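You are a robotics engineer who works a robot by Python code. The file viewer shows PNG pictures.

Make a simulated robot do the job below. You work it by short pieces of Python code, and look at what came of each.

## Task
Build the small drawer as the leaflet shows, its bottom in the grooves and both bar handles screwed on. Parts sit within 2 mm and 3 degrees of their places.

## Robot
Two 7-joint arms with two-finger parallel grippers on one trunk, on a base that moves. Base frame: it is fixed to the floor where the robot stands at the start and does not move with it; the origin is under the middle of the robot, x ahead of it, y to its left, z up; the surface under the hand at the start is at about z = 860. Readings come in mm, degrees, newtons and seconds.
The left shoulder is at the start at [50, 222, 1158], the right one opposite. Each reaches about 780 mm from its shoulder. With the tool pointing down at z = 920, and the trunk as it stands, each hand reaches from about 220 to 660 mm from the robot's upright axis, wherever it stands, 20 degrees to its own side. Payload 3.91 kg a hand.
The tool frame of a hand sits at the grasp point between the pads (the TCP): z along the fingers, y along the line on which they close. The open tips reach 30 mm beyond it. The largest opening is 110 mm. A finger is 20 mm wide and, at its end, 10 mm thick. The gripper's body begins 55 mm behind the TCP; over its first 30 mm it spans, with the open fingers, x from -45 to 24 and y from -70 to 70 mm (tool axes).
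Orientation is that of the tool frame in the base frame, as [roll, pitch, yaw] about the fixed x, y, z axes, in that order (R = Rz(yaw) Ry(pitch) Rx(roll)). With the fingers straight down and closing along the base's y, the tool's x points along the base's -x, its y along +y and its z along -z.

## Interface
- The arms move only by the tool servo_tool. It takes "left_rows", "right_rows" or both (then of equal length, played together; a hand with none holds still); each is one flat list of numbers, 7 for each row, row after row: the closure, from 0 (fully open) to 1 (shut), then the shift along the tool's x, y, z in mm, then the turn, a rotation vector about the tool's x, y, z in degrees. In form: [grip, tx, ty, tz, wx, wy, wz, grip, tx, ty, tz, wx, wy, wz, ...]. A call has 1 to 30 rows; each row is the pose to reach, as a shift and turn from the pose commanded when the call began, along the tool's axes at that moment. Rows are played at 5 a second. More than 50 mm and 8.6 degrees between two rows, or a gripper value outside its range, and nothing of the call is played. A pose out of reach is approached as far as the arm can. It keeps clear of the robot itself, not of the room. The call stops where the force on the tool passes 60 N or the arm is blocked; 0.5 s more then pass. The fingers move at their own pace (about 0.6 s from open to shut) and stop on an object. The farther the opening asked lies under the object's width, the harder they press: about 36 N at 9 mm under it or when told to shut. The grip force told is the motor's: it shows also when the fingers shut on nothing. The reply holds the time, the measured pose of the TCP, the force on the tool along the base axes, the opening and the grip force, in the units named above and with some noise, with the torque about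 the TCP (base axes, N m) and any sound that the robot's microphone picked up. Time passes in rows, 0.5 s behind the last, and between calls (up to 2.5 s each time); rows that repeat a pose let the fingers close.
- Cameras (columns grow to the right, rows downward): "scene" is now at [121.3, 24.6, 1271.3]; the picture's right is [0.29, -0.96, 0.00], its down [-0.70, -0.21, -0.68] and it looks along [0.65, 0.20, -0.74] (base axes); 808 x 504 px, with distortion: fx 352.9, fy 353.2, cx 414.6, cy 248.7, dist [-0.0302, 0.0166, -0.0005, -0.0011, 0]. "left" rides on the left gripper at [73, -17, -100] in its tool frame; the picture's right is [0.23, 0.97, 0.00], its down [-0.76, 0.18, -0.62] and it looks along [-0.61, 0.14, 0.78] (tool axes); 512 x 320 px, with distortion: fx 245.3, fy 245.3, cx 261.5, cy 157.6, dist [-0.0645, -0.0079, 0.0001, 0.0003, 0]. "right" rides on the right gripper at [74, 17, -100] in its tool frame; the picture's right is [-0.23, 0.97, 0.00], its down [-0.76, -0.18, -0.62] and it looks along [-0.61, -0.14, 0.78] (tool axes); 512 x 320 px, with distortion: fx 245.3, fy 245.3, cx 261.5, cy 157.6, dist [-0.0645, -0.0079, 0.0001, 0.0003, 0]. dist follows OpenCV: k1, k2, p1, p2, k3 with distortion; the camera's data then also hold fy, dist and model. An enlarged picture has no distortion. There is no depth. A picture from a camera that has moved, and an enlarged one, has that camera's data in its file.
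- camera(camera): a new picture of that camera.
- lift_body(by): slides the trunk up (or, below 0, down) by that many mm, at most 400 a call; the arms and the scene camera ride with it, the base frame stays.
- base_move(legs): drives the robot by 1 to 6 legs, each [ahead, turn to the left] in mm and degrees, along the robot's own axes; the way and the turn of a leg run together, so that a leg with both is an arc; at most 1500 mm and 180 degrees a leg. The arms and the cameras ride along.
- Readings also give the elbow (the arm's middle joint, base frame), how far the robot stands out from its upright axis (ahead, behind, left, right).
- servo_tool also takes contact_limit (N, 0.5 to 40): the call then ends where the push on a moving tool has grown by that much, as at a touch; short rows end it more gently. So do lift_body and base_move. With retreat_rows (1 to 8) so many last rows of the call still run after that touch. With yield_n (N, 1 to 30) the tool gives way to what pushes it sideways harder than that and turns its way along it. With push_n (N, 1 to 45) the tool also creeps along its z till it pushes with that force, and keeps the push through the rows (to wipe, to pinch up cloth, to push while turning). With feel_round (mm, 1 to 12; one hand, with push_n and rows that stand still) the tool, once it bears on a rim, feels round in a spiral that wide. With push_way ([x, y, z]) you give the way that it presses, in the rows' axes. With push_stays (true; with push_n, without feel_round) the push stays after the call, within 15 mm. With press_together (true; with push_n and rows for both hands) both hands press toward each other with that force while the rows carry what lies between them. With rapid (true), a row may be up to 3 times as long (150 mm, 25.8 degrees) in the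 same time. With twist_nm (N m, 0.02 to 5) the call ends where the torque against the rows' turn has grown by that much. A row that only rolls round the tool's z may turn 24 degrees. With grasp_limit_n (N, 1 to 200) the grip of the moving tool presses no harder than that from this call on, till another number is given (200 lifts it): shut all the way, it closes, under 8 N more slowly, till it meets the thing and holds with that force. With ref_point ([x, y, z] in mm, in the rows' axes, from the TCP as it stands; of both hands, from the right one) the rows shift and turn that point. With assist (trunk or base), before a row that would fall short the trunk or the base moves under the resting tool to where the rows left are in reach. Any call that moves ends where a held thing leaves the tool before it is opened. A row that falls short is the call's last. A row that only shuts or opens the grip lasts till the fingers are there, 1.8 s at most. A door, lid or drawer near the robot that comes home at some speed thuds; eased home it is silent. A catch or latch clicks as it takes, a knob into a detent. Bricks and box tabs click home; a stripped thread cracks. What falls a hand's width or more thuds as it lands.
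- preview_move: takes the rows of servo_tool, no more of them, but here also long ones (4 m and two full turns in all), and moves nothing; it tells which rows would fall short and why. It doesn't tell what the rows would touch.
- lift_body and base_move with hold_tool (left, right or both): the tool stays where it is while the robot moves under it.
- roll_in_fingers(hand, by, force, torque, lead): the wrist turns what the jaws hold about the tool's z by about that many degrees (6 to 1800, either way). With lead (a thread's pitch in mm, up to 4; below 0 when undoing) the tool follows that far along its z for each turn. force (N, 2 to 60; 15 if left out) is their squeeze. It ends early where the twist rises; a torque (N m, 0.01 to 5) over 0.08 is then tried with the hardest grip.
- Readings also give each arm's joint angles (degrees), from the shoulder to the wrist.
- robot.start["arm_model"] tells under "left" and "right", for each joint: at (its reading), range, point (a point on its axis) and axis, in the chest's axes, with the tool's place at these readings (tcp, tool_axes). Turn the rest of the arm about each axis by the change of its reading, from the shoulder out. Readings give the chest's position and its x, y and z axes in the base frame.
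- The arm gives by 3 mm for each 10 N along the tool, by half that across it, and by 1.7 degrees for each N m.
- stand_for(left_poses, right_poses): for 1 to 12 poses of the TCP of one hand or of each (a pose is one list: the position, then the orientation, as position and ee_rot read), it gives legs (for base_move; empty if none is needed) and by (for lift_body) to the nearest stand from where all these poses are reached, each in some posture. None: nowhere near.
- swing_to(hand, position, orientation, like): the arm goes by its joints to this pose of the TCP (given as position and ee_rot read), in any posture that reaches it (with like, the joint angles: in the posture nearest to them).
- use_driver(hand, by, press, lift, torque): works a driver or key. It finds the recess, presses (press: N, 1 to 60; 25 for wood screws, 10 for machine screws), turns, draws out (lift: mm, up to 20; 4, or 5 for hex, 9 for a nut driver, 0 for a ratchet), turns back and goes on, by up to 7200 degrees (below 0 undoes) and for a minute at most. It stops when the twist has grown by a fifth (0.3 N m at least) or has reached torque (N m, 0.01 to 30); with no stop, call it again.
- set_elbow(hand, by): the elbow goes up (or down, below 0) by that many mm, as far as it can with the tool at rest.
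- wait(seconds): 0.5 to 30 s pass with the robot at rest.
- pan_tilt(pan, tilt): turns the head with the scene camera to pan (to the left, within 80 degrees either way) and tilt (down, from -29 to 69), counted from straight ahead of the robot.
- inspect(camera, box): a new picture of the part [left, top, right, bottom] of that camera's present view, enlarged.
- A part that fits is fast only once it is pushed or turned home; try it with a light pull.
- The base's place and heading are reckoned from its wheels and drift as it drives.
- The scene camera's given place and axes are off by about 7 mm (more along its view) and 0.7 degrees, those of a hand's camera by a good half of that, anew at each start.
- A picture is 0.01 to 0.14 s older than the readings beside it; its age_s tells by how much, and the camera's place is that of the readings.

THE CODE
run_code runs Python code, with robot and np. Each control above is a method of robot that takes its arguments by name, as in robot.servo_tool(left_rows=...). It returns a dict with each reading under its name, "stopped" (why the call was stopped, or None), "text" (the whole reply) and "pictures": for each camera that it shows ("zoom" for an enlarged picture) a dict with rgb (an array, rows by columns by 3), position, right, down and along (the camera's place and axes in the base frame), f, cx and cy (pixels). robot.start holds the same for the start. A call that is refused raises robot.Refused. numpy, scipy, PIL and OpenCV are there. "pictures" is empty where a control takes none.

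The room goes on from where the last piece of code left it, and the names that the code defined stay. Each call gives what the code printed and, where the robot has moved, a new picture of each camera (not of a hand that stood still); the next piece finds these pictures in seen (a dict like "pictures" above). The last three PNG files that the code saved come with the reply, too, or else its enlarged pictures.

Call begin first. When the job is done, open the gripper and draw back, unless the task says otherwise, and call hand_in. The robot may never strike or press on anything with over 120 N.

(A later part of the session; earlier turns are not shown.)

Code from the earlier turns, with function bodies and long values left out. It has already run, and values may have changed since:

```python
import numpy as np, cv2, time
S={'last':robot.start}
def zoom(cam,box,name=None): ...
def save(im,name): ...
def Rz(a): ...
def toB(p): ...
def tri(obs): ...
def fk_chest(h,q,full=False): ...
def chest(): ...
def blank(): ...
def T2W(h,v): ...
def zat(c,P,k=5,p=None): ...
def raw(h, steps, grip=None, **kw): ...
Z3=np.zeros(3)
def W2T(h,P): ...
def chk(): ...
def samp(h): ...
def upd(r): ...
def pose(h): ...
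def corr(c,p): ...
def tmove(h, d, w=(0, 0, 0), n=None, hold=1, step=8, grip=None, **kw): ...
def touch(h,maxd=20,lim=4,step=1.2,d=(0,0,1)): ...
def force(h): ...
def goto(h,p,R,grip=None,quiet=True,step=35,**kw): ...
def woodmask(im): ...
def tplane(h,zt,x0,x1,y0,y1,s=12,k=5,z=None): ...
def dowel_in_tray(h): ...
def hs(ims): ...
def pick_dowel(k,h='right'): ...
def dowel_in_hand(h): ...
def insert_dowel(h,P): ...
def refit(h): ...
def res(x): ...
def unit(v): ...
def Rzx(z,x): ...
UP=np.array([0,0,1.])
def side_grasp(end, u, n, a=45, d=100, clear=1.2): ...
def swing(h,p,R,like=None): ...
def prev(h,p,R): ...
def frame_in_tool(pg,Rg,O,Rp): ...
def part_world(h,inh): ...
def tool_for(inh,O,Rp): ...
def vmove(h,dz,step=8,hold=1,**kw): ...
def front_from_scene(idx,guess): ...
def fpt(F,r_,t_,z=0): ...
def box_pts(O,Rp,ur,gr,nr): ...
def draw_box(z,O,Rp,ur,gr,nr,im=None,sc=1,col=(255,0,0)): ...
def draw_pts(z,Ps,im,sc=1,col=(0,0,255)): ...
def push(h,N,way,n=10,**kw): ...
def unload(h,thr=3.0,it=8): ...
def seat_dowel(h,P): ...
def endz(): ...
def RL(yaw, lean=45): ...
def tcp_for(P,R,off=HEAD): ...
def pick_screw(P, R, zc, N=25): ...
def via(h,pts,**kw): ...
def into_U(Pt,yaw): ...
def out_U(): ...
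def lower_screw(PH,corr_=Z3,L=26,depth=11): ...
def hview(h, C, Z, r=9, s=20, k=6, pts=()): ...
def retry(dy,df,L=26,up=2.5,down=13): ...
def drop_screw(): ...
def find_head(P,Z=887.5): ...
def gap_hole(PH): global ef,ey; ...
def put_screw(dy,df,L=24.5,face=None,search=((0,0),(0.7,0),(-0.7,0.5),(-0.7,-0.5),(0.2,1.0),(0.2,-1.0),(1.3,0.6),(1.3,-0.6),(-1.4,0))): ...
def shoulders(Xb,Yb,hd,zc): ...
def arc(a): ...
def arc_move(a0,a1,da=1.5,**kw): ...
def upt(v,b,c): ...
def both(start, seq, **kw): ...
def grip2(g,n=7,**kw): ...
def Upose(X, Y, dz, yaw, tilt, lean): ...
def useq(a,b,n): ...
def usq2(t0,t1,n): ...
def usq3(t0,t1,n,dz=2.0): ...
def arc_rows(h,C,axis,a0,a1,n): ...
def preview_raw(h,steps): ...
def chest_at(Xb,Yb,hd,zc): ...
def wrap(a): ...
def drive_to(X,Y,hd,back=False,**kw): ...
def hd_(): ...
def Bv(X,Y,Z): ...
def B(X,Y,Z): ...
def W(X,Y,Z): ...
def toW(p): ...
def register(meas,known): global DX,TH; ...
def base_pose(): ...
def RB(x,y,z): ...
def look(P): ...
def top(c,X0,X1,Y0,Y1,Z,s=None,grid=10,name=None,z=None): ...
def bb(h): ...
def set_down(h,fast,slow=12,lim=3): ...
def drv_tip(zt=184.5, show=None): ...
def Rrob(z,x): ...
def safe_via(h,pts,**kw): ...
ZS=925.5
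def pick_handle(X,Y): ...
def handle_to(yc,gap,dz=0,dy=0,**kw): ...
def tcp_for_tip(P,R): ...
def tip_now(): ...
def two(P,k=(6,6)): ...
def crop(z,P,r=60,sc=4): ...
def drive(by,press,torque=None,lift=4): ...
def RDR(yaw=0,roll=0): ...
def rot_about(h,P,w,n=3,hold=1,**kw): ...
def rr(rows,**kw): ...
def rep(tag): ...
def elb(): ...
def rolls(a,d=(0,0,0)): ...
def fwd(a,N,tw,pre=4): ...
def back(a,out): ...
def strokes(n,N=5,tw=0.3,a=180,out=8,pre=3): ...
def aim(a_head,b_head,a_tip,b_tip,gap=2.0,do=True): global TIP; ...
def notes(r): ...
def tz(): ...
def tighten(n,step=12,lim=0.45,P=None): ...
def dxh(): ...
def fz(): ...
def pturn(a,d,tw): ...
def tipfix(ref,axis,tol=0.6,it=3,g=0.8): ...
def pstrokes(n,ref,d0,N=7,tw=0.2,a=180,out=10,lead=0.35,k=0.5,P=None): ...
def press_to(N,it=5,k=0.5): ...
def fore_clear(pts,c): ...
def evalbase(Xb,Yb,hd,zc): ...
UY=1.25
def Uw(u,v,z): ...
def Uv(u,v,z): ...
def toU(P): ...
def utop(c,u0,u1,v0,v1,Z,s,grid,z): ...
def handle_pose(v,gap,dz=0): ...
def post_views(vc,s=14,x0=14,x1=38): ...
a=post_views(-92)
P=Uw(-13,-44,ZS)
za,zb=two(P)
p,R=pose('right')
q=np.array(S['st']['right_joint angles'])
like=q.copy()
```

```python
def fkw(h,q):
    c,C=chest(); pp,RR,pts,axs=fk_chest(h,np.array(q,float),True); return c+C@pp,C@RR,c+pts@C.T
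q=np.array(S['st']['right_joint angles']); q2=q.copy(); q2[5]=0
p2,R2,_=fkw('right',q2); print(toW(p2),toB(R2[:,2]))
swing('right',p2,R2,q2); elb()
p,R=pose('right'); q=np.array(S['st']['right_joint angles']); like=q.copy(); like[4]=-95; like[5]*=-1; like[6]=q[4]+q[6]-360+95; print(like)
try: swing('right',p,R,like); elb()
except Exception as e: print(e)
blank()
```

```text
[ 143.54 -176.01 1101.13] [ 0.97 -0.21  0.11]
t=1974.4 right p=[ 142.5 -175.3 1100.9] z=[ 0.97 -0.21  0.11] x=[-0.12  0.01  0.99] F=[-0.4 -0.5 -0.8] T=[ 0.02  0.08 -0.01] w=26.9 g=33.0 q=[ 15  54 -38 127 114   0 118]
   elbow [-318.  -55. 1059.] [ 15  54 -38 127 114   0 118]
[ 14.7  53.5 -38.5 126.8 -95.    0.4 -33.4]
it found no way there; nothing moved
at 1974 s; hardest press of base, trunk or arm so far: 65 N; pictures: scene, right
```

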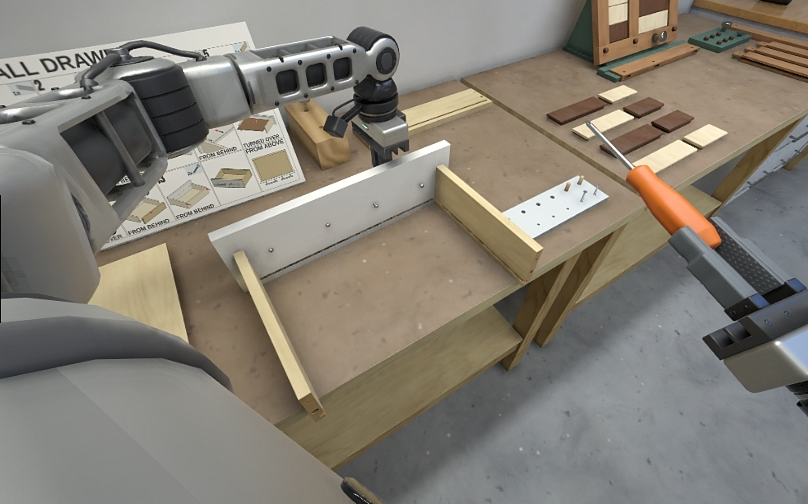

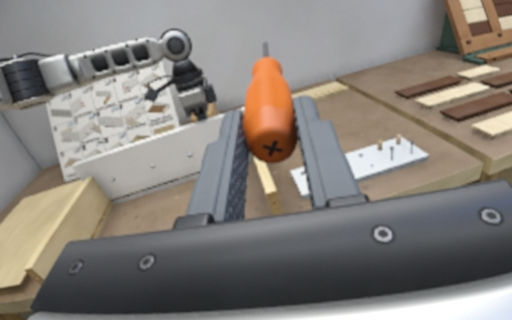

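```python
for i in range(3):
    p,R=pose('right'); q=np.array(S['st']['right_joint angles']); like=q.copy(); like[4]-=69; like[6]-=51
    try: swing('right',p,R@Rz(-120),like); elb()
    except Exception as e: print(e); break
blank()
```

```text
it found no way there; nothing moved
at 1974 s; hardest press of base, trunk or arm so far: 65 N; pictures: scene
```

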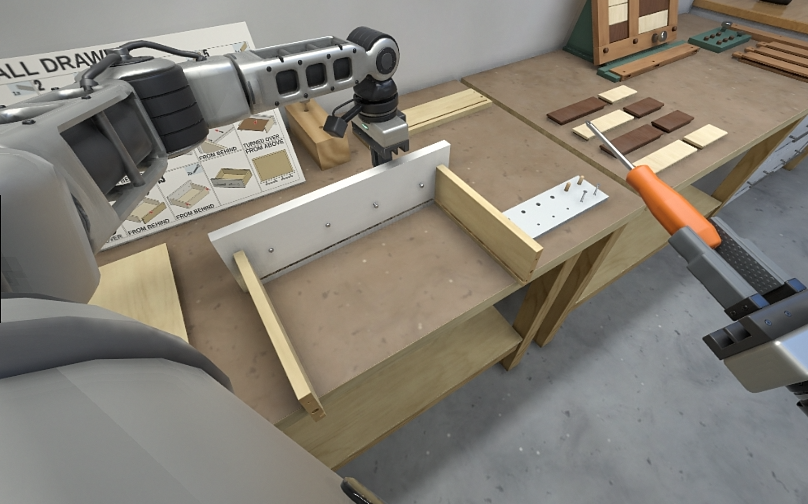

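```python
for a in (-180,-180):
    rows=[]; 
    for d,w in rolls(a): rows+=[1.0,*map(float,d),*map(float,w)]
    t=robot.preview_move(right_rows=rows)['text']; print(t)
    if 'every row' not in t: break
    r=rr(rolls(a)); notes(r); elb()
blank()
```

```text
every row is in reach
   elbow [-303.  -27. 1022.] [  6  45 -27 127  88 -10 -41]
every row is in reach
   elbow [-321.  -57. 1061.] [  16   54  -39  127   45    0 -174]
at 1979 s; hardest press of base, trunk or arm so far: 65 N; pictures: scene, right
```

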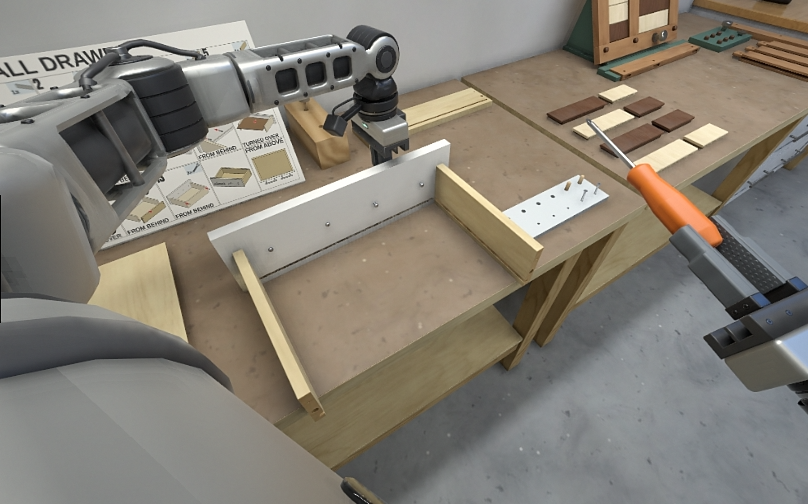

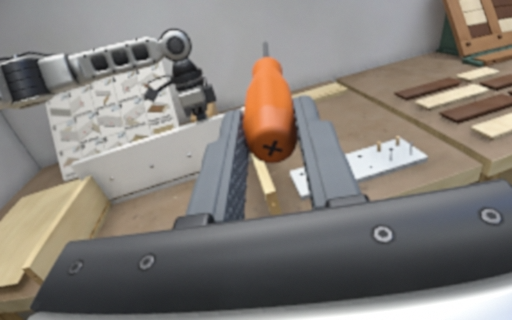

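```python
p,R=pose('right'); q=np.array(S['st']['right_joint angles']); like=q.copy(); like[4]=-90; like[6]=q[4]+q[6]+90
try: swing('right',p,R,like)
except Exception as e:
    print(e); r=rr(rolls(-135)); notes(r); elb(); r=rr(rolls(135)); notes(r)
elb()
TIP=np.array([2.0,-1.7,197.0])
R=RDR(UY)
ok=safe_via('right',[(tcp_for_tip(Uw(-110,-55,1010),R),R),(tcp_for_tip(Uw(-50,-45,ZS+3),R),R)]); elb()
if ok:
    R=RDR(UY,-60)
    goto('right',tcp_for_tip(Uw(-18,-45,ZS-1.5),R),R,step=10); bb('right'); elb()
    P=Uw(-12,-45,ZS-1.5); za,zb=two(P)
    save(hs([crop(za,P,40,6),crop(zb,P,40,6)]),'b.png')
```

```text
t=1982.3 right p=[ 144.1 -176.7 1098.5] z=[ 0.97 -0.22  0.13] x=[-0.12  0.01  0.99] F=[ 0.3 -0.2 -0.2] T=[0.01 0.05 0.02] w=26.9 g=32.8 q=[ 12  51 -35 126 -65   3 -66]
   elbow [-315.  -45. 1048.] [ 12  51 -35 126 -65   3 -66]
   elbow [-167.   32.  945.] [  7  15 -50  97 -73  15 -92]
t=1988.6 right p=[328.4 -40.7 924.3] z=[1.   0.03 0.  ] x=[-0.02  0.86  0.5 ] F=[ 0.7 -0.  -0.7] T=[-0.02  0.07  0.  ] w=26.9 g=32.9 q=[   6    6  -45   91  -84   21 -148]
   elbow [-135.   57.  938.] [   6    6  -45   91  -84   21 -148]
at 1989 s; hardest press of base, trunk or arm so far: 65 N; pictures: scene, right, b.png.png
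```

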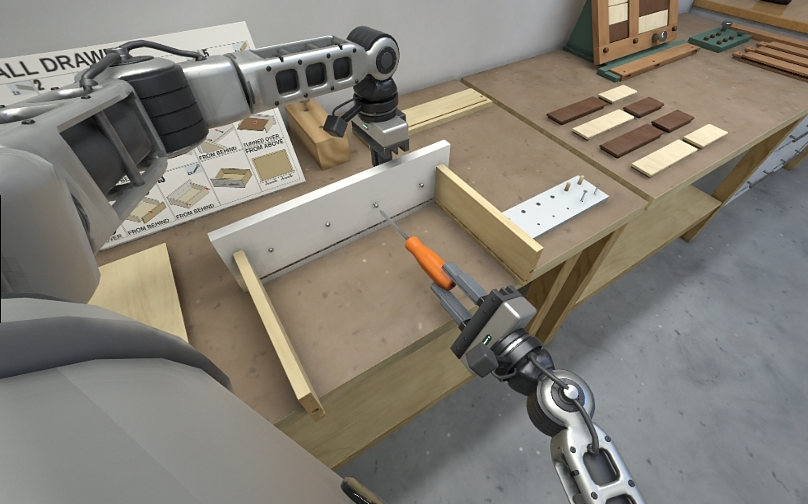

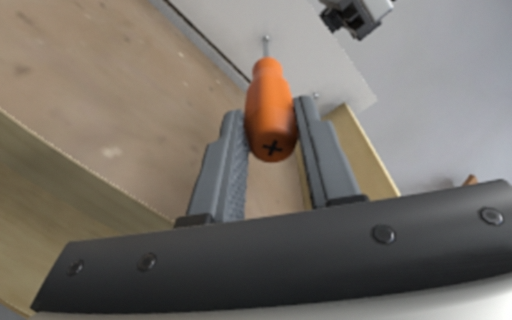

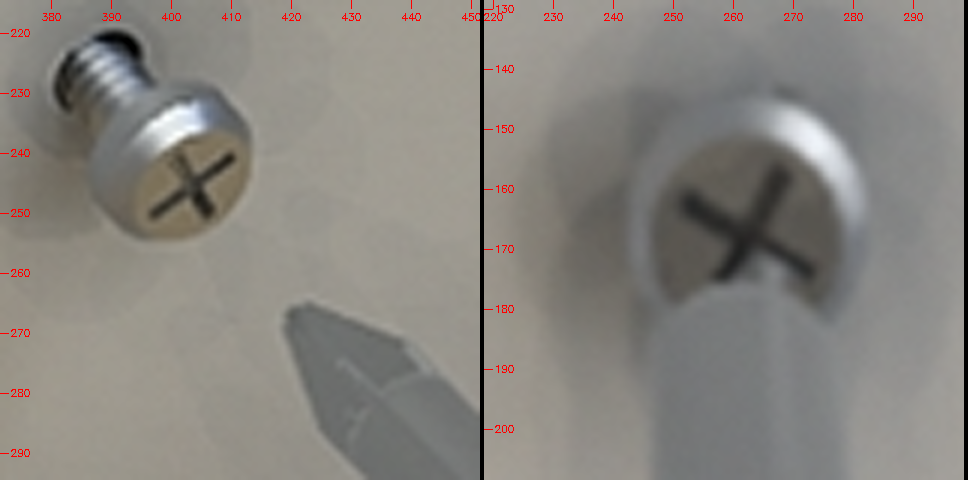

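```python
hd,tp=aim((403.5,245.5),(262.3,167.5),(421,266.5),(264.5,173.5),gap=2.0)
TIP=np.array([2.0,-1.5,197.0])
REF=tip_now(); AX=pose('right')[1][:,2]; print('REF',toW(REF))
def RP_(): return [float(TIP[0]),float(TIP[1]),0.0]
def rr2(rows,**kw):
    try: return rr(rows,ref_point=RP_(),**kw)
    except robot.Refused as e:
        print('refused',e); return rr(rows,ref_point=RP_(),rapid=True,**kw)
def pturn(a,d,tw):
    r=rr2([((0,0,d*0.6),Z3),((0,0,d),Z3),((0,0,d),Z3)]+rolls(a,(0,0,d))+[((0,0,d),(0,0,a))],twist_nm=tw); notes(r); return r
def back(a,out):
    r=rr2([((0,0,-out*0.7),Z3),((0,0,-out),Z3)]+rolls(-a,(0,0,-out))); notes(r); return r
P=Uw(-6,-45,ZS-1.5)
rr([((0,0,3),Z3),((0,0,5.5),Z3),((0,0,7),Z3),((0,0,7),Z3)]); rep('in'); a=crop(zat('scene',P,6),P,30,5)
r=pturn(270,0.5,0.2); rep('turn'); elb(); b=crop(zat('scene',P,6),P,30,5)
save(hs([a,b]),'a.png')
```

```text
head [536.6 -32.6 923.7] tip [525.  -31.9 925. ] move [ 9.53 -0.71 -1.3 ] tip in tool [  3.2  -1.6 196.8]
REF [534.9  -32.61 923.55]
in t=1990.2 tip=[539.7 -33.9 922.6] z=[1.   0.03 0.  ] Ft=[ 0.5 -0.5 -6.8] Tt=[ 0.    0.06 -0.02] w=26.9 q=[ -83   21 -149] L=[ 6.4  0.2 -0.6]
turn t=1993.8 tip=[542.2 -32.4 925. ] z=[1.   0.02 0.01] Ft=[-1.9  0.8 -2.4] Tt=[-0.19 -0.21  0.  ] w=26.9 q=[20  6 38] L=[ 3.6 -0.4 -1.6]
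   elbow [-129.  -36.  968.] [ 24  14 -70  88  20   6  38]
at 1994 s; hardest press of base, trunk or arm so far: 65 N; pictures: scene, right, a.png.png
```

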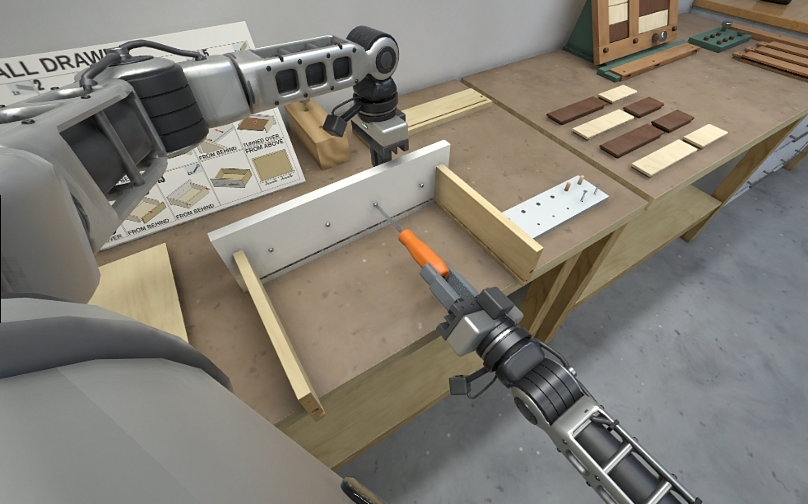

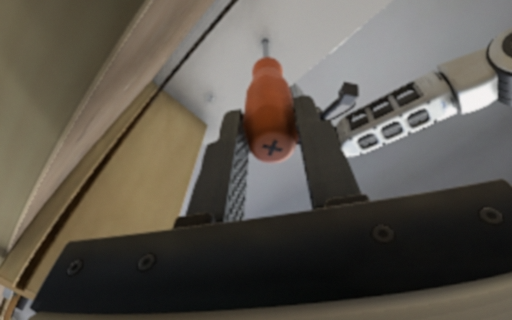

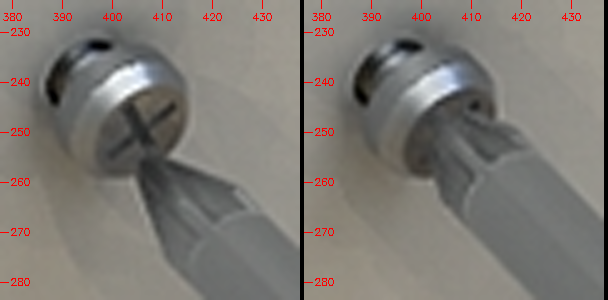

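```python
def pstrokes(n,ref,d0,N=4.5,tw=0.2,a=270,out=8,lead=0.52,k=0.5,P=None,show=True):
    d=d0; ims=[]
    for i in range(n):
        tipfix(ref,AX)
        r=rr([((0,0,d*0.6),Z3),((0,0,d),Z3),((0,0,d),Z3)]); notes(r); f0=fz(); e0=toW(tip_now())
        if P is not None: ims.append(crop(zat('scene',P,6),P,22,4))
        r=rr2(rolls(a,(0,0,0))+[(Z3,(0,0,a))],twist_nm=tw); notes(r); f=fz()
        print(f"stroke {i} in {e0.round(1)} f={f0:.1f} | end {toW(tip_now()).round(1)} f={f:.1f} tz={tz():.2f} w={S['st']['right_gripper_width']} L={toB(force('left')).round(1)}")
        if r['stopped'] or 'leant' in r['text'] or tz()<-0.15: return 'twist',ims
        r=back(a,out)
        if r['stopped'] or 'leant' in r['text']: return 'stop',ims
        d=out+lead+float(np.clip((N-0.5*(f+f0))*k,-1.5,1.5))
    return d,ims
back(270,8); REF=W(535,-33.3,924.8)
d,ims=pstrokes(3,REF,8.5,P=P); print(d); ims.append(crop(zat('scene',P,6),P,22,4)); save(hs(ims),'a.png'); save(post_views(-92,s=10),'b.png')
```

```text
stroke 0 in [542.5 -33.3 924.8] f=2.6 | end [543.  -32.2 926.1] f=4.7 tz=0.03 w=26.9 L=[ 4.8 -1.6 -2.4]
stroke 1 in [543.  -32.3 926.2] f=3.5 | end [543.2 -30.8 926.8] f=3.9 tz=0.00 w=26.9 L=[ 3.7 -1.  -2.5]
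stroke 2 in [544.6 -31.3 925.7] f=4.7 | end [544.5 -31.2 926.3] f=5.2 tz=-0.02 w=26.9 L=[ 4.6 -0.8 -2. ]
8.283622699045537
at 2023 s; hardest press of base, trunk or arm so far: 65 N; pictures: scene, right, a.png.png, b.png.png
```

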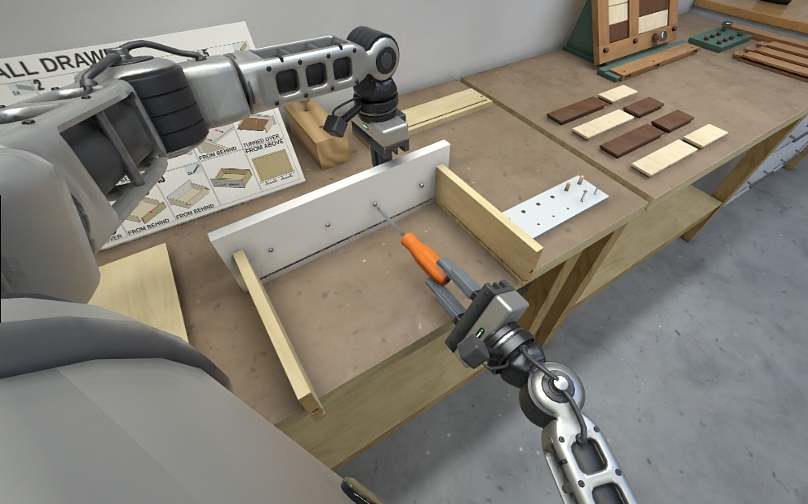

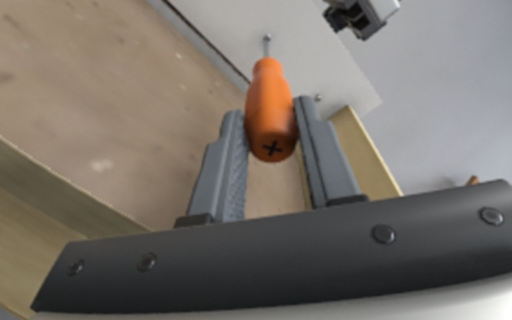

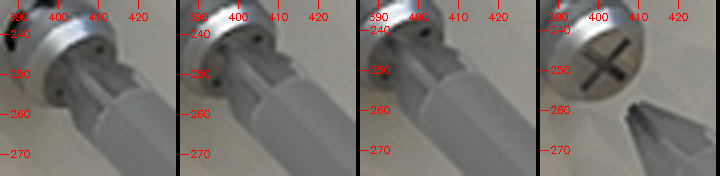

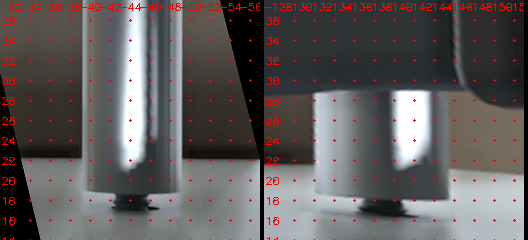

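```python
rr([((0,0,-8),Z3),((0,0,-16),Z3)])
R=RDR(UY-2.5,-60)
ok=safe_via('right',[(tcp_for_tip(Uw(-28,-138,ZS),R),R)]); elb()
goto('right',tcp_for_tip(Uw(-19,-141,ZS-0.5),R),R,step=10); bb('right'); elb()
P=Uw(-12,-141,ZS-1); za,zb=two(P)
save(hs([crop(za,P,40,6),crop(zb,P,40,6)]),'b.png')
```

```text
elbow [-119.   27.  948.] [  11    5  -36   83  -78   28 -151]
t=2026.0 right p=[ 329.3 -126.4  925.1] z=[ 1.   -0.02 -0.  ] x=[0.02 0.86 0.5 ] F=[ 0.5  0.2 -0.6] T=[-0.01  0.04  0.  ] w=26.9 g=33.0 q=[  13    4  -37   81  -78   28 -151]
   elbow [-110.   22.  947.] [  13    4  -37   81  -78   28 -151]
at 2026 s; hardest press of base, trunk or arm so far: 65 N; pictures: scene, right, b.png.png
```

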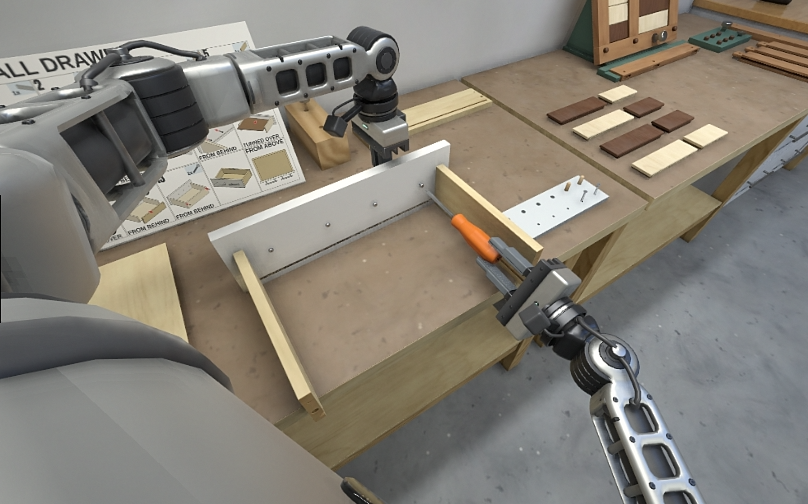

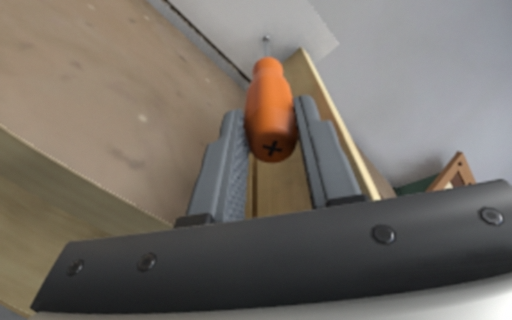

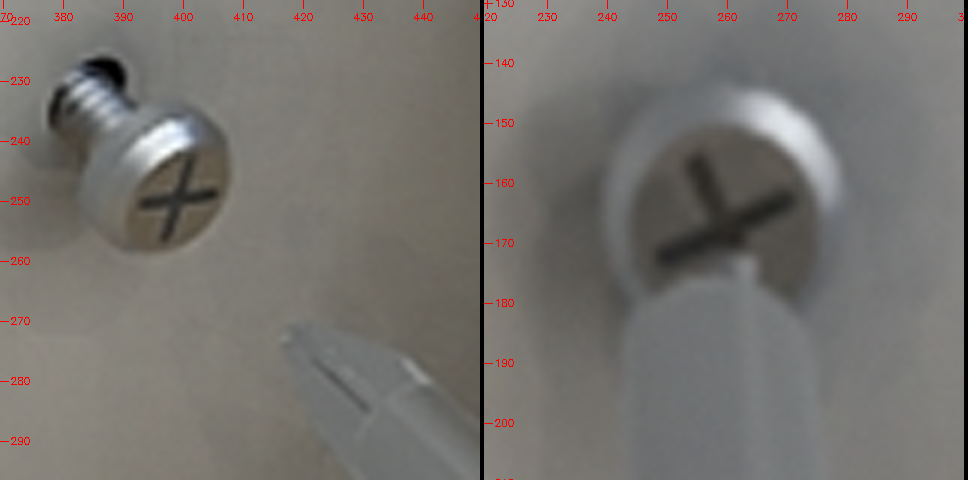

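```python
hd,tp=aim((399,249.5),(259.7,167.5),(417.8,272),(262,173.5),gap=2.0)
REF=tip_now()+UP*1.0; AX=pose('right')[1][:,2]; print('REF',toW(REF))
P=Uw(-6,-141,ZS-1)
d,ims=pstrokes(4,REF,6.0,P=P); print(d); ims.append(crop(zat('scene',P,6),P,22,4)); save(hs(ims),'a.png'); save(post_views(-92,s=10),'b.png')
```

```text
head [ 539.2 -128.3  923.6] tip [ 526.2 -126.6  925.1] move [10.95 -1.66 -1.42] tip in tool [  3.1  -1.3 196.9]
REF [ 537.3  -129.23  924.45]
stroke 0 in [ 542.1 -128.6  924.2] f=3.2 | end [ 543.3 -128.   925.5] f=0.6 tz=-0.04 w=26.9 L=[ 2.1  0.8 -2.3]
stroke 1 in [ 543.7 -128.9  923.8] f=6.0 | end [ 544.6 -129.6  921.4] f=2.2 tz=-0.01 w=26.9 L=[ 2.8 -0.6  0. ]
stroke 2 in [ 543.4 -129.9  923.7] f=5.8 | end [ 544.9 -129.4  921.4] f=-0.7 tz=0.01 w=26.9 L=[-0.3 -1.3 -0.4]
stroke 3 in [ 547.  -128.7  925.9] f=5.5 | end [ 545.7 -127.7  925.7] f=3.4 tz=-0.02 w=26.9 L=[ 3.9 -1.1 -2.1]
8.527118442779056
at 2059 s; hardest press of base, trunk or arm so far: 65 N; pictures: scene, right, a.png.png, b.png.png
```

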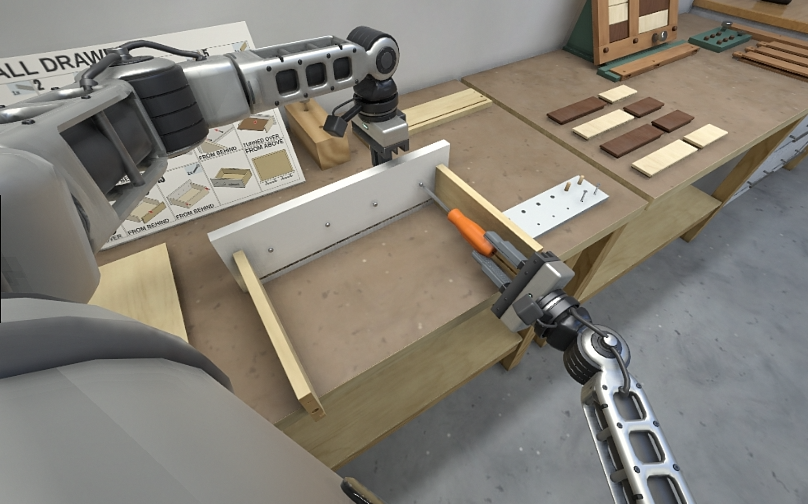

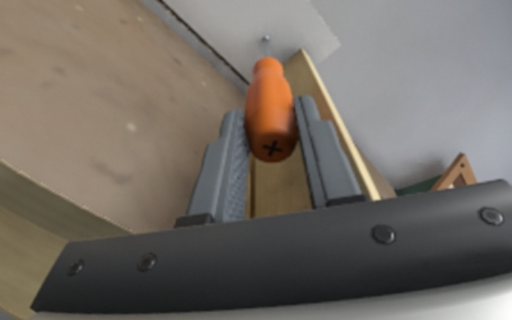

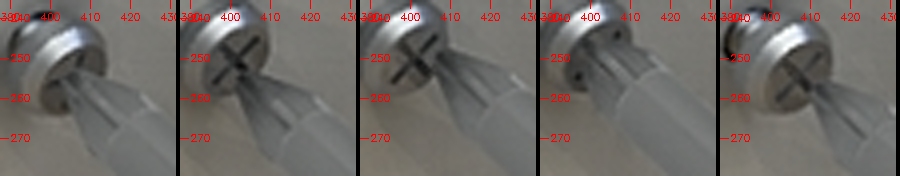

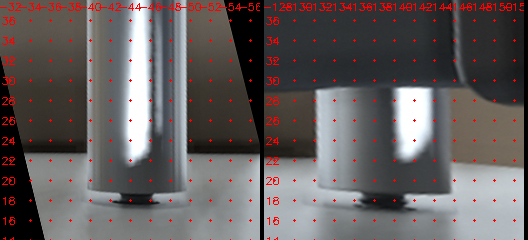

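```python
REF=W(545,-128.2,925.7)
d,ims=pstrokes(8,REF,8.5,P=Uw(-3,-141,ZS-1)); print(d); save(hs(ims),'a.png'); save(post_views(-92,s=10),'b.png')
```

```text
stroke 0 in [ 546.4 -128.3  925.4] f=5.0 | end [ 546.5 -127.6  925.7] f=5.0 tz=-0.00 w=26.9 L=[ 5.8 -1.1 -2.4]
stroke 1 in [ 546.5 -128.5  924.1] f=4.7 | end [ 547.2 -127.7  925. ] f=3.8 tz=0.01 w=26.9 L=[ 3.9  0.2 -1.7]
stroke 2 in [ 546.6 -127.5  925.5] f=5.8 | end [ 547.2 -127.7  924.8] f=4.4 tz=0.03 w=26.9 L=[ 4.7 -0.4 -2.3]
stroke 3 in [ 547.1 -127.9  925.2] f=4.5 | end [ 548.7 -128.6  925. ] f=6.4 tz=-0.06 w=26.9 L=[ 4.8 -0.4 -1.4]
stroke 4 in [ 546.6 -128.   925.2] f=4.5 | end [ 548.1 -127.7  925.1] f=3.9 tz=0.01 w=26.9 L=[ 4.1 -0.1 -1.4]
stroke 5 in [ 549.8 -128.4  926.9] f=0.8 | end [ 550.1 -126.1  926.6] f=2.4 tz=0.03 w=26.9 L=[ 1.6  0.1 -0.9]
stroke 6 in [ 549.4 -129.5  925.1] f=3.7 | end [ 552.3 -125.4  924.2] f=4.4 tz=0.04 w=26.9 L=[ 4.5 -0.6 -0.1]
stroke 7 in [ 551.2 -129.4  925.3] f=6.2 | end [ 551.2 -126.3  924.7] f=4.1 tz=-0.03 w=26.9 L=[ 5.6  0.  -0.5]
8.17799663961549
at 2126 s; hardest press of base, trunk or arm so far: 65 N; pictures: scene, right, a.png.png, b.png.png
```

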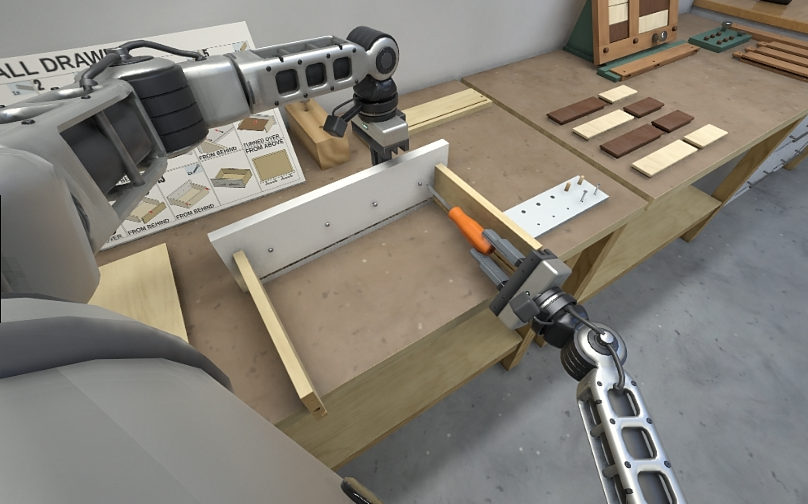

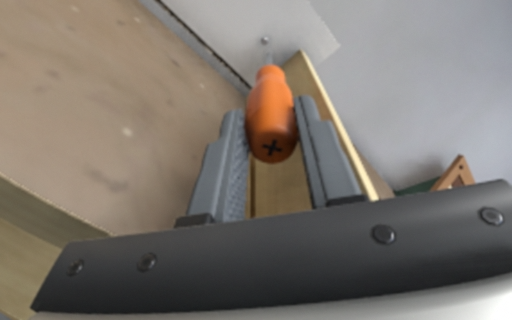

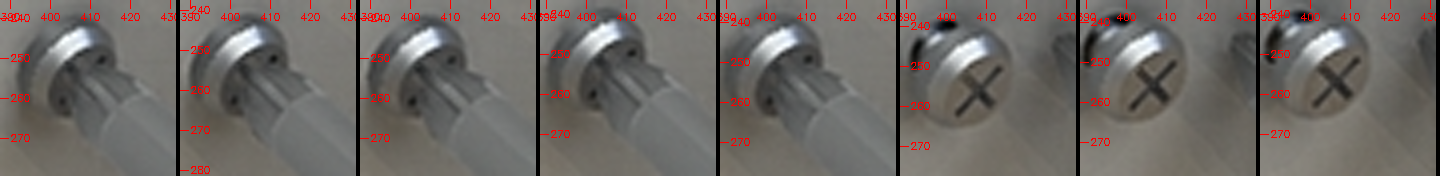

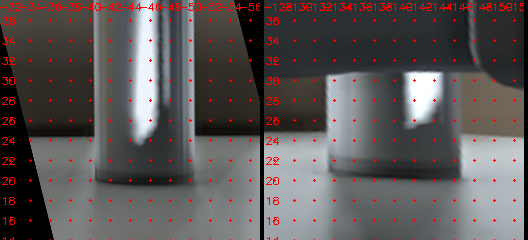

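```python
rr([((0,0,-10),Z3),((0,0,-20),Z3)])
R=RDR(UY,0)
ok=safe_via('right',[(tcp_for_tip(Uw(-35,-120,ZS+10),RDR(UY-2,-50)),RDR(UY-2,-50)),(tcp_for_tip(Uw(-40,-60,1010),R),R),(tcp_for_tip(Uw(12,20,1005),R),R)]); bb('right'); elb()
P=tip_now()-UP*8; za,zb=two(P)
save(hs([crop(za,P,50,5),crop(zb,P,50,5)]),'b.png')
```

```text
t=2131.7 right p=[ 356.8   26.6 1003.7] z=[ 1.    0.02 -0.  ] x=[ 0. -0.  1.] F=[ 1.3  0.2 -1. ] T=[-0.01  0.07  0.  ] w=26.9 g=33.3 q=[   8    3  -56  105 -148   18  -22]
   elbow [-113.   57.  944.] [   8    3  -56  105 -148   18  -22]
at 2132 s; hardest press of base, trunk or arm so far: 65 N; pictures: scene, right, b.png.png
```

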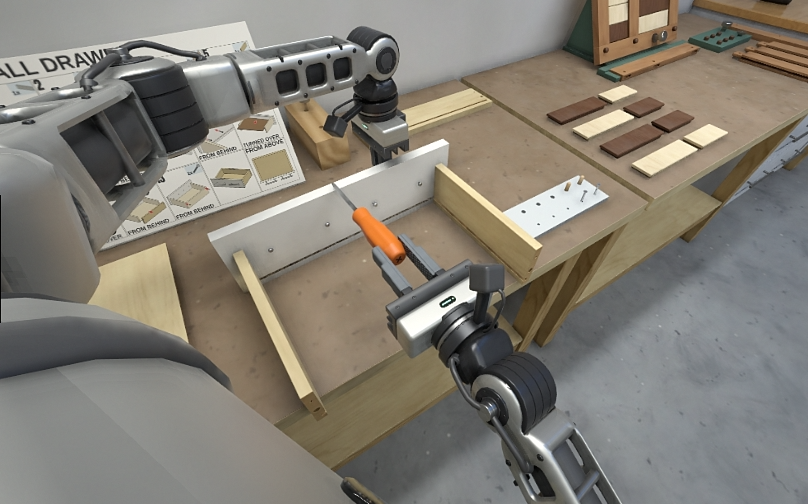

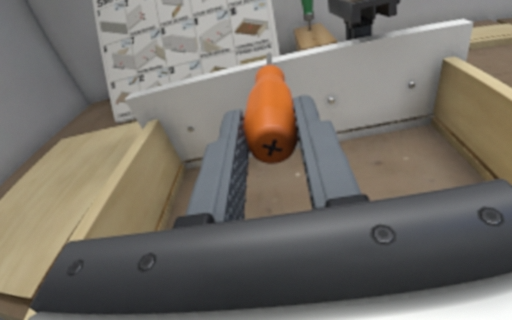

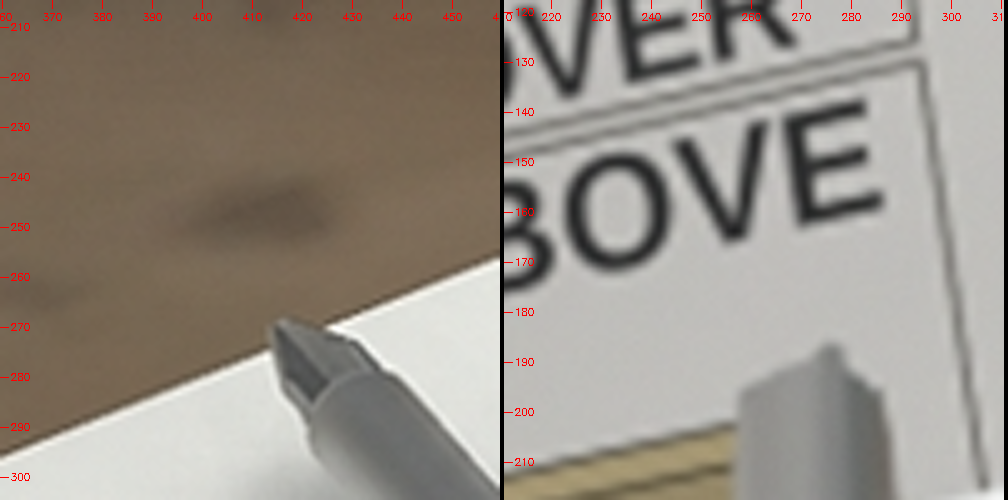

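```python
tp=tri([(za,(415.5,270)),(zb,(275.8,188))]); print(W2T('right',tp).round(1),toW(tp).round(1))
# axis height when the shaft (r 2.6) lies on the top edge (980): 982.6
p,R=pose('right')
for zt in (992,987,984,982.3):
    dz=zt-(pose('right')[0]+pose('right')[1]@np.array([0,0,190]))[2]
    raw('right',[(UP*dz/2,Z3),(UP*dz,Z3),(UP*dz,Z3)]); rep('down')
vmove('right',14,step=5)
P=T2W('right',np.array([0,0,197.])); za,zb=two(P)
save(hs([crop(za,P,40,6),crop(zb,P,40,6)]),'b.png')
```

```text
[-10.9  -0.1 197.4] [554.1  30.8 992.6]
down t=2132.4 tip=[554.6  33.1 999.5] z=[1.   0.02 0.02] Ft=[ 2.7 -0.7 -0.4] Tt=[0.05 0.48 0.01] w=26.9 q=[-146   14  -23] L=[ 2.5 -0.5 -1.6]
down t=2133.3 tip=[554.2  34.  988. ] z=[1.   0.02 0.02] Ft=[2.7 0.9 0.7] Tt=[-0.02  0.45 -0.  ] w=26.9 q=[-143   12  -27] L=[ 2.7 -1.2 -1.7]
down t=2134.1 tip=[554.7  33.  986.1] z=[1.   0.02 0.02] Ft=[ 1.6 -0.1 -0.1] Tt=[ 0.01  0.49 -0.  ] w=26.9 q=[-142   12  -27] L=[ 2.7 -0.  -0.9]
down t=2134.8 tip=[554.4  34.  984.2] z=[1.   0.02 0.02] Ft=[ 2.2  1.2 -0.1] Tt=[-0.03  0.47 -0.02] w=26.9 q=[-142   11  -27] L=[ 1.6  0.5 -2.1]
at 2136 s; hardest press of base, trunk or arm so far: 65 N; pictures: scene, right, b.png.png
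```

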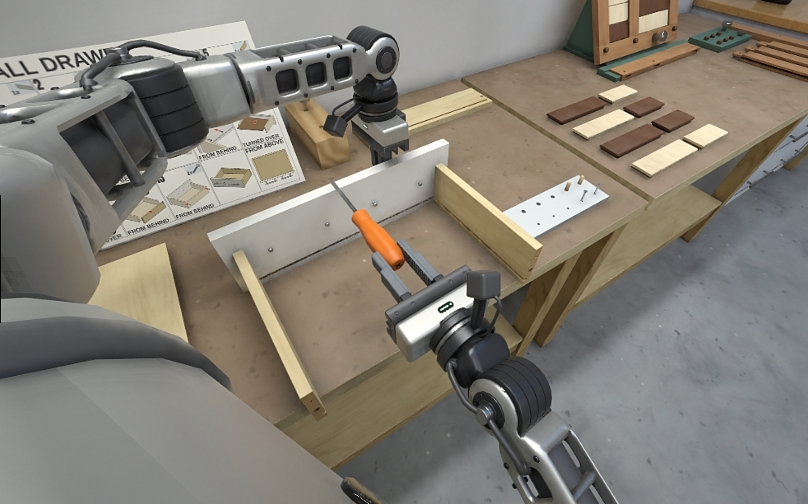

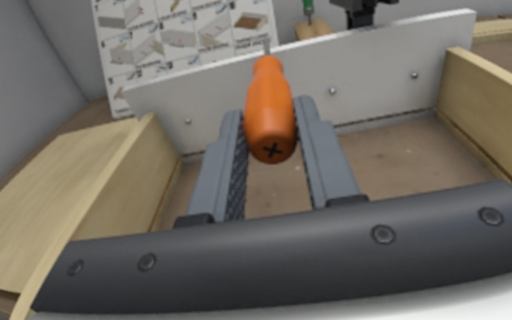

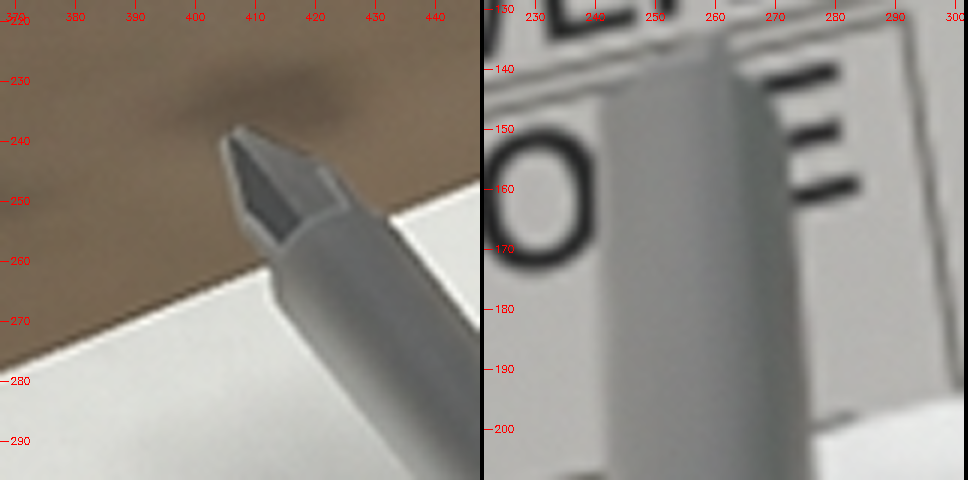

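```python
tp=tri([(za,(406,239)),(zb,(258.5,135.5))]); print(W2T('right',tp).round(1),toW(tp).round(1)); bb('right'); blank()
```

```text
[  6.    0.5 196.5] [555.1  32.4 997.2]
t=2135.9 right p=[358.5  28.7 991.7] z=[ 1.    0.02 -0.  ] x=[ 0. -0.  1.] F=[ 0.1  0.7 -1. ] T=[-0.04  0.03 -0.02] w=26.9 g=32.7 q=[   8    4  -58  103 -148   16  -22]
at 2136 s; hardest press of base, trunk or arm so far: 65 N; pictures: none, as the robot has not moved
```

```python
vmove('right',22,step=8)
r=rr(rolls(180)); notes(r); elb()
def axz(): 
    p,R=pose('right'); return (p+R@np.array([0,0,195.]))[2]
print(axz())
for zt in (1000,994,991,989,988.3):
    dz=zt-axz(); raw('right',[(UP*dz*0.4,Z3),(UP*dz*0.8,Z3),(UP*dz*0.8,Z3)]); print(round(axz(),1),(pose('right')[1].T@force('right')).round(1))
vmove('right',25,step=6)
r=rr(rolls(-180)); notes(r)
P=T2W('right',np.array([0,0,197.])); za,zb=two(P)
save(hs([crop(za,P,40,6),crop(zb,P,40,6)]),'b.png')
```

```text
elbow [-109.   56.  942.] [   8    2  -56  106 -152   20  161]
1015.2266924496431
1001.6 [ 1.8 -0.4  0. ]
995.5 [ 0.5 -0.2  0.8]
993.4 [-0.1  0.3 -0.3]
993.2 [-2.1  1.2 -0.8]
988.0 [-1.9  0.3 -0.9]
at 2146 s; hardest press of base, trunk or arm so far: 65 N; pictures: scene, right, b.png.png
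```

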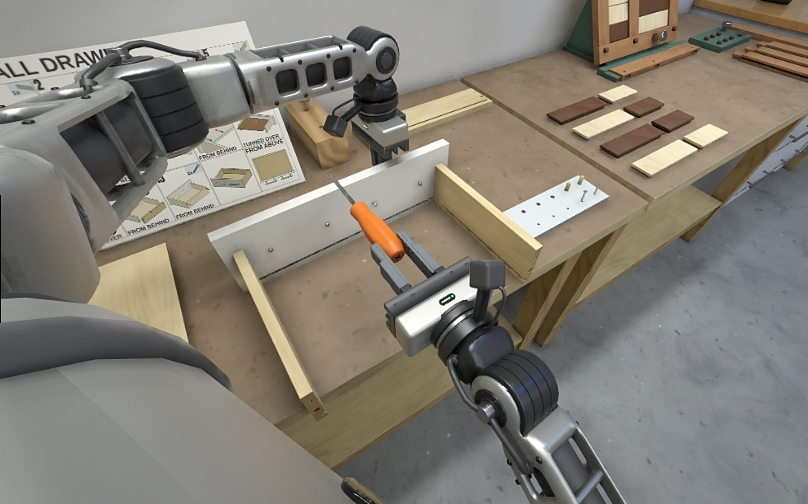

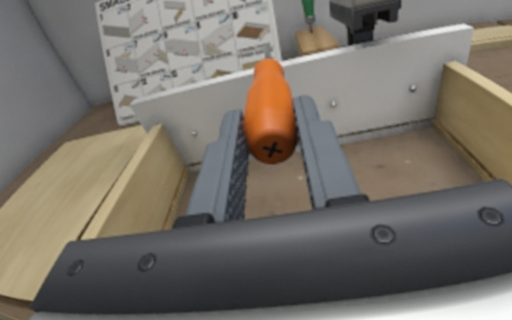

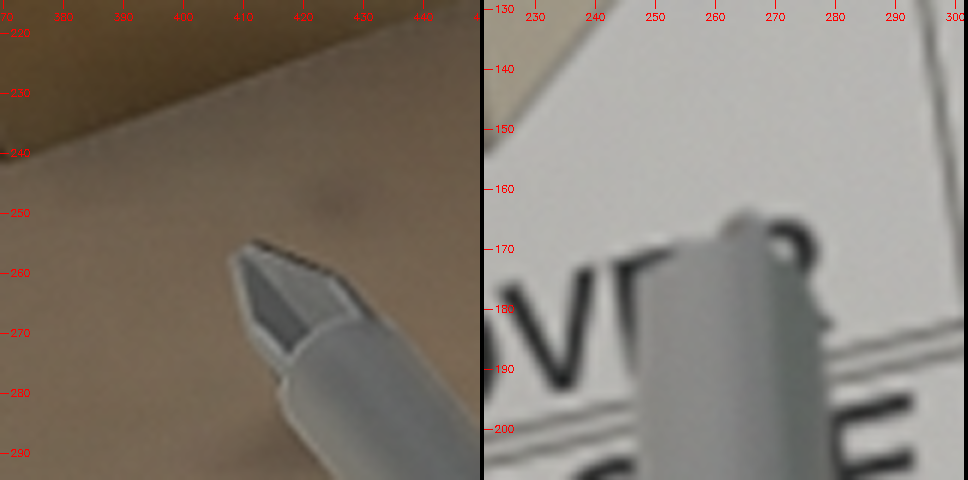

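```python
tp=tri([(za,(409.5,256.3)),(zb,(265.3,165.5))]); TIP=W2T('right',tp); print(TIP.round(1))
def drv_state():
    z=zoom('right',[225,40,225+85.3,40+53.3]); im=z['rgb'].astype(float)
    m=(im[...,0]>1.45*im[...,1])&(im[...,0]>2.0*im[...,2])&(im[...,0]>50)
    ys=np.where(m[:,200:330].sum(1)>20)[0]
    if len(ys)==0: return None
    y0=ys[0]; xs=np.where(m[y0+30])[0]
    return np.array([xs.mean(),y0])
DS0=drv_state(); print(DS0)
R=RDR(UY,0)
ok=safe_via('right',[(tcp_for_tip(Uw(-40,-40,1012),R),R),(tcp_for_tip(Uw(-40,-115,ZS+10),RDR(UY-2,-50)),RDR(UY-2,-50))])
R=RDR(UY-2.5,-60)
goto('right',tcp_for_tip(Uw(-14,-141,ZS-0.5),R),R,step=10); bb('right'); elb(); print(drv_state())
P=Uw(-8,-141,ZS-1); za,zb=two(P)
save(hs([crop(za,P,40,6),crop(zb,P,40,6)]),'b.png')
```

```text
[  0.3   0.2 196.6]
[265.5 118. ]
t=2152.3 right p=[ 334.5 -124.1  925.9] z=[ 1.   -0.02  0.  ] x=[0.02 0.87 0.5 ] F=[ 0.3 -0.8 -0.8] T=[-0.    0.04  0.03] w=26.9 g=32.6 q=[  37   19  -77   81 -143  -14  -56]
   elbow [-134.  -93. 1009.] [  37   19  -77   81 -143  -14  -56]
[269.5 118. ]
at 2152 s; hardest press of base, trunk or arm so far: 65 N; pictures: scene, right, b.png.png
```

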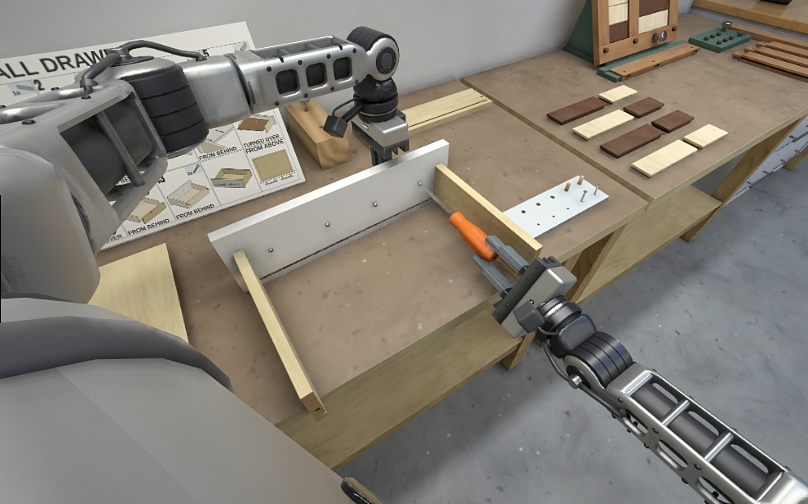

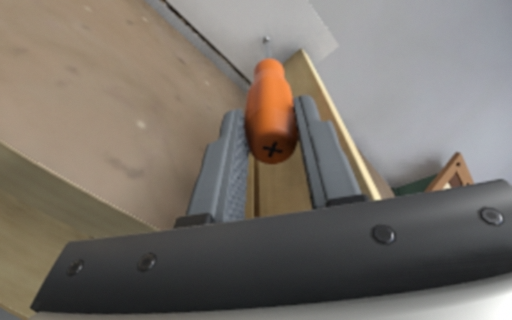

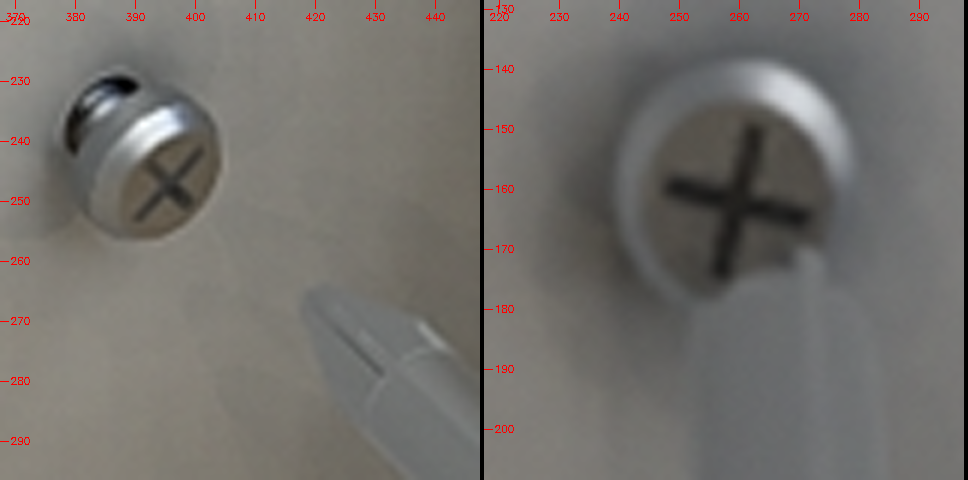

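```python
hd,tp=aim((395.7,247),(259.7,162),(419.5,265.5),(271,171),gap=2.5)
REF=tip_now()+UP*0.5; AX=pose('right')[1][:,2]; print('REF',toW(REF))
def flat(rows):
    o=[]
    for d,w in rows: o+=[1.0,*map(float,d),*map(float,w)]
    return o
print(robot.preview_move(right_rows=flat(rolls(270)))['text'])
def pstrokes(n,ref,d0,N=4.5,tw=0.2,a=270,out=10,lead=0.52,k=0.5,P=None):
    d=d0; ims=[]; ds0=drv_state()
    for i in range(n):
        tipfix(ref,AX)
        r=rr([((0,0,d*0.6),Z3),((0,0,d),Z3),((0,0,d),Z3)]); notes(r); f0=fz(); e0=toW(tip_now())
        if P is not None: ims.append(crop(zat('scene',P,6),P,22,4))
        r=rr2(rolls(a,(0,0,0))+[(Z3,(0,0,a))],twist_nm=tw); notes(r); f=fz()
        print(f"stroke {i} in {e0.round(1)} f={f0:.1f} | end {toW(tip_now()).round(1)} f={f:.1f} tz={tz():.2f} w={S['st']['right_gripper_width']} L={toB(force('left')).round(1)} q={np.round(S['st']['right_joint angles'][4:]).astype(int)}")
        if r['stopped'] or 'leant' in r['text'] or tz()<-0.15: return 'twist',ims
        r=back(a,out)
        if r['stopped'] or 'leant' in r['text']: return 'stop',ims
        ds=drv_state()
        if ds is None or np.abs(ds-ds0).max()>9: print(ds0,ds); return 'shifted',ims
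        d=out+lead+float(np.clip((N-0.5*(f+f0))*k,-1.5,1.5))
    return d,ims
d,ims=pstrokes(2,REF,8.0,a=180,lead=0.35,P=Uw(-1,-141,ZS-1)); print(d); save(hs(ims),'a.png')
```

```text
head [ 543.8 -128.   924.4] tip [ 530.4 -127.8  926.8] move [10.9  -0.2  -2.44] tip in tool [  1.3   0.2 196. ]
REF [ 542.04 -128.88  924.17]
right hand would fall short: row 12 (row 12: joint 7 at its end (1 is at the shoulder); short by 1.0 mm and 18.0 degrees; another posture of the arm reaches the last pose; with assist the robot looks for a place from which the rows are in reach)
stroke 0 in [ 546.8 -129.5  922.2] f=5.7 | end [ 549.3 -128.5  918.5] f=2.4 tz=-0.04 w=26.9 L=[ 4.1 -0.5 -1.9] q=[-100  -29  102]
stroke 1 in [ 549.3 -128.2  924. ] f=5.0 | end [ 548.8 -127.4  924. ] f=6.3 tz=0.00 w=26.9 L=[ 6.4 -1.  -2.4] q=[-99 -30 102]
9.796574103454802
at 2164 s; hardest press of base, trunk or arm so far: 65 N; pictures: scene, right, a.png.png
```

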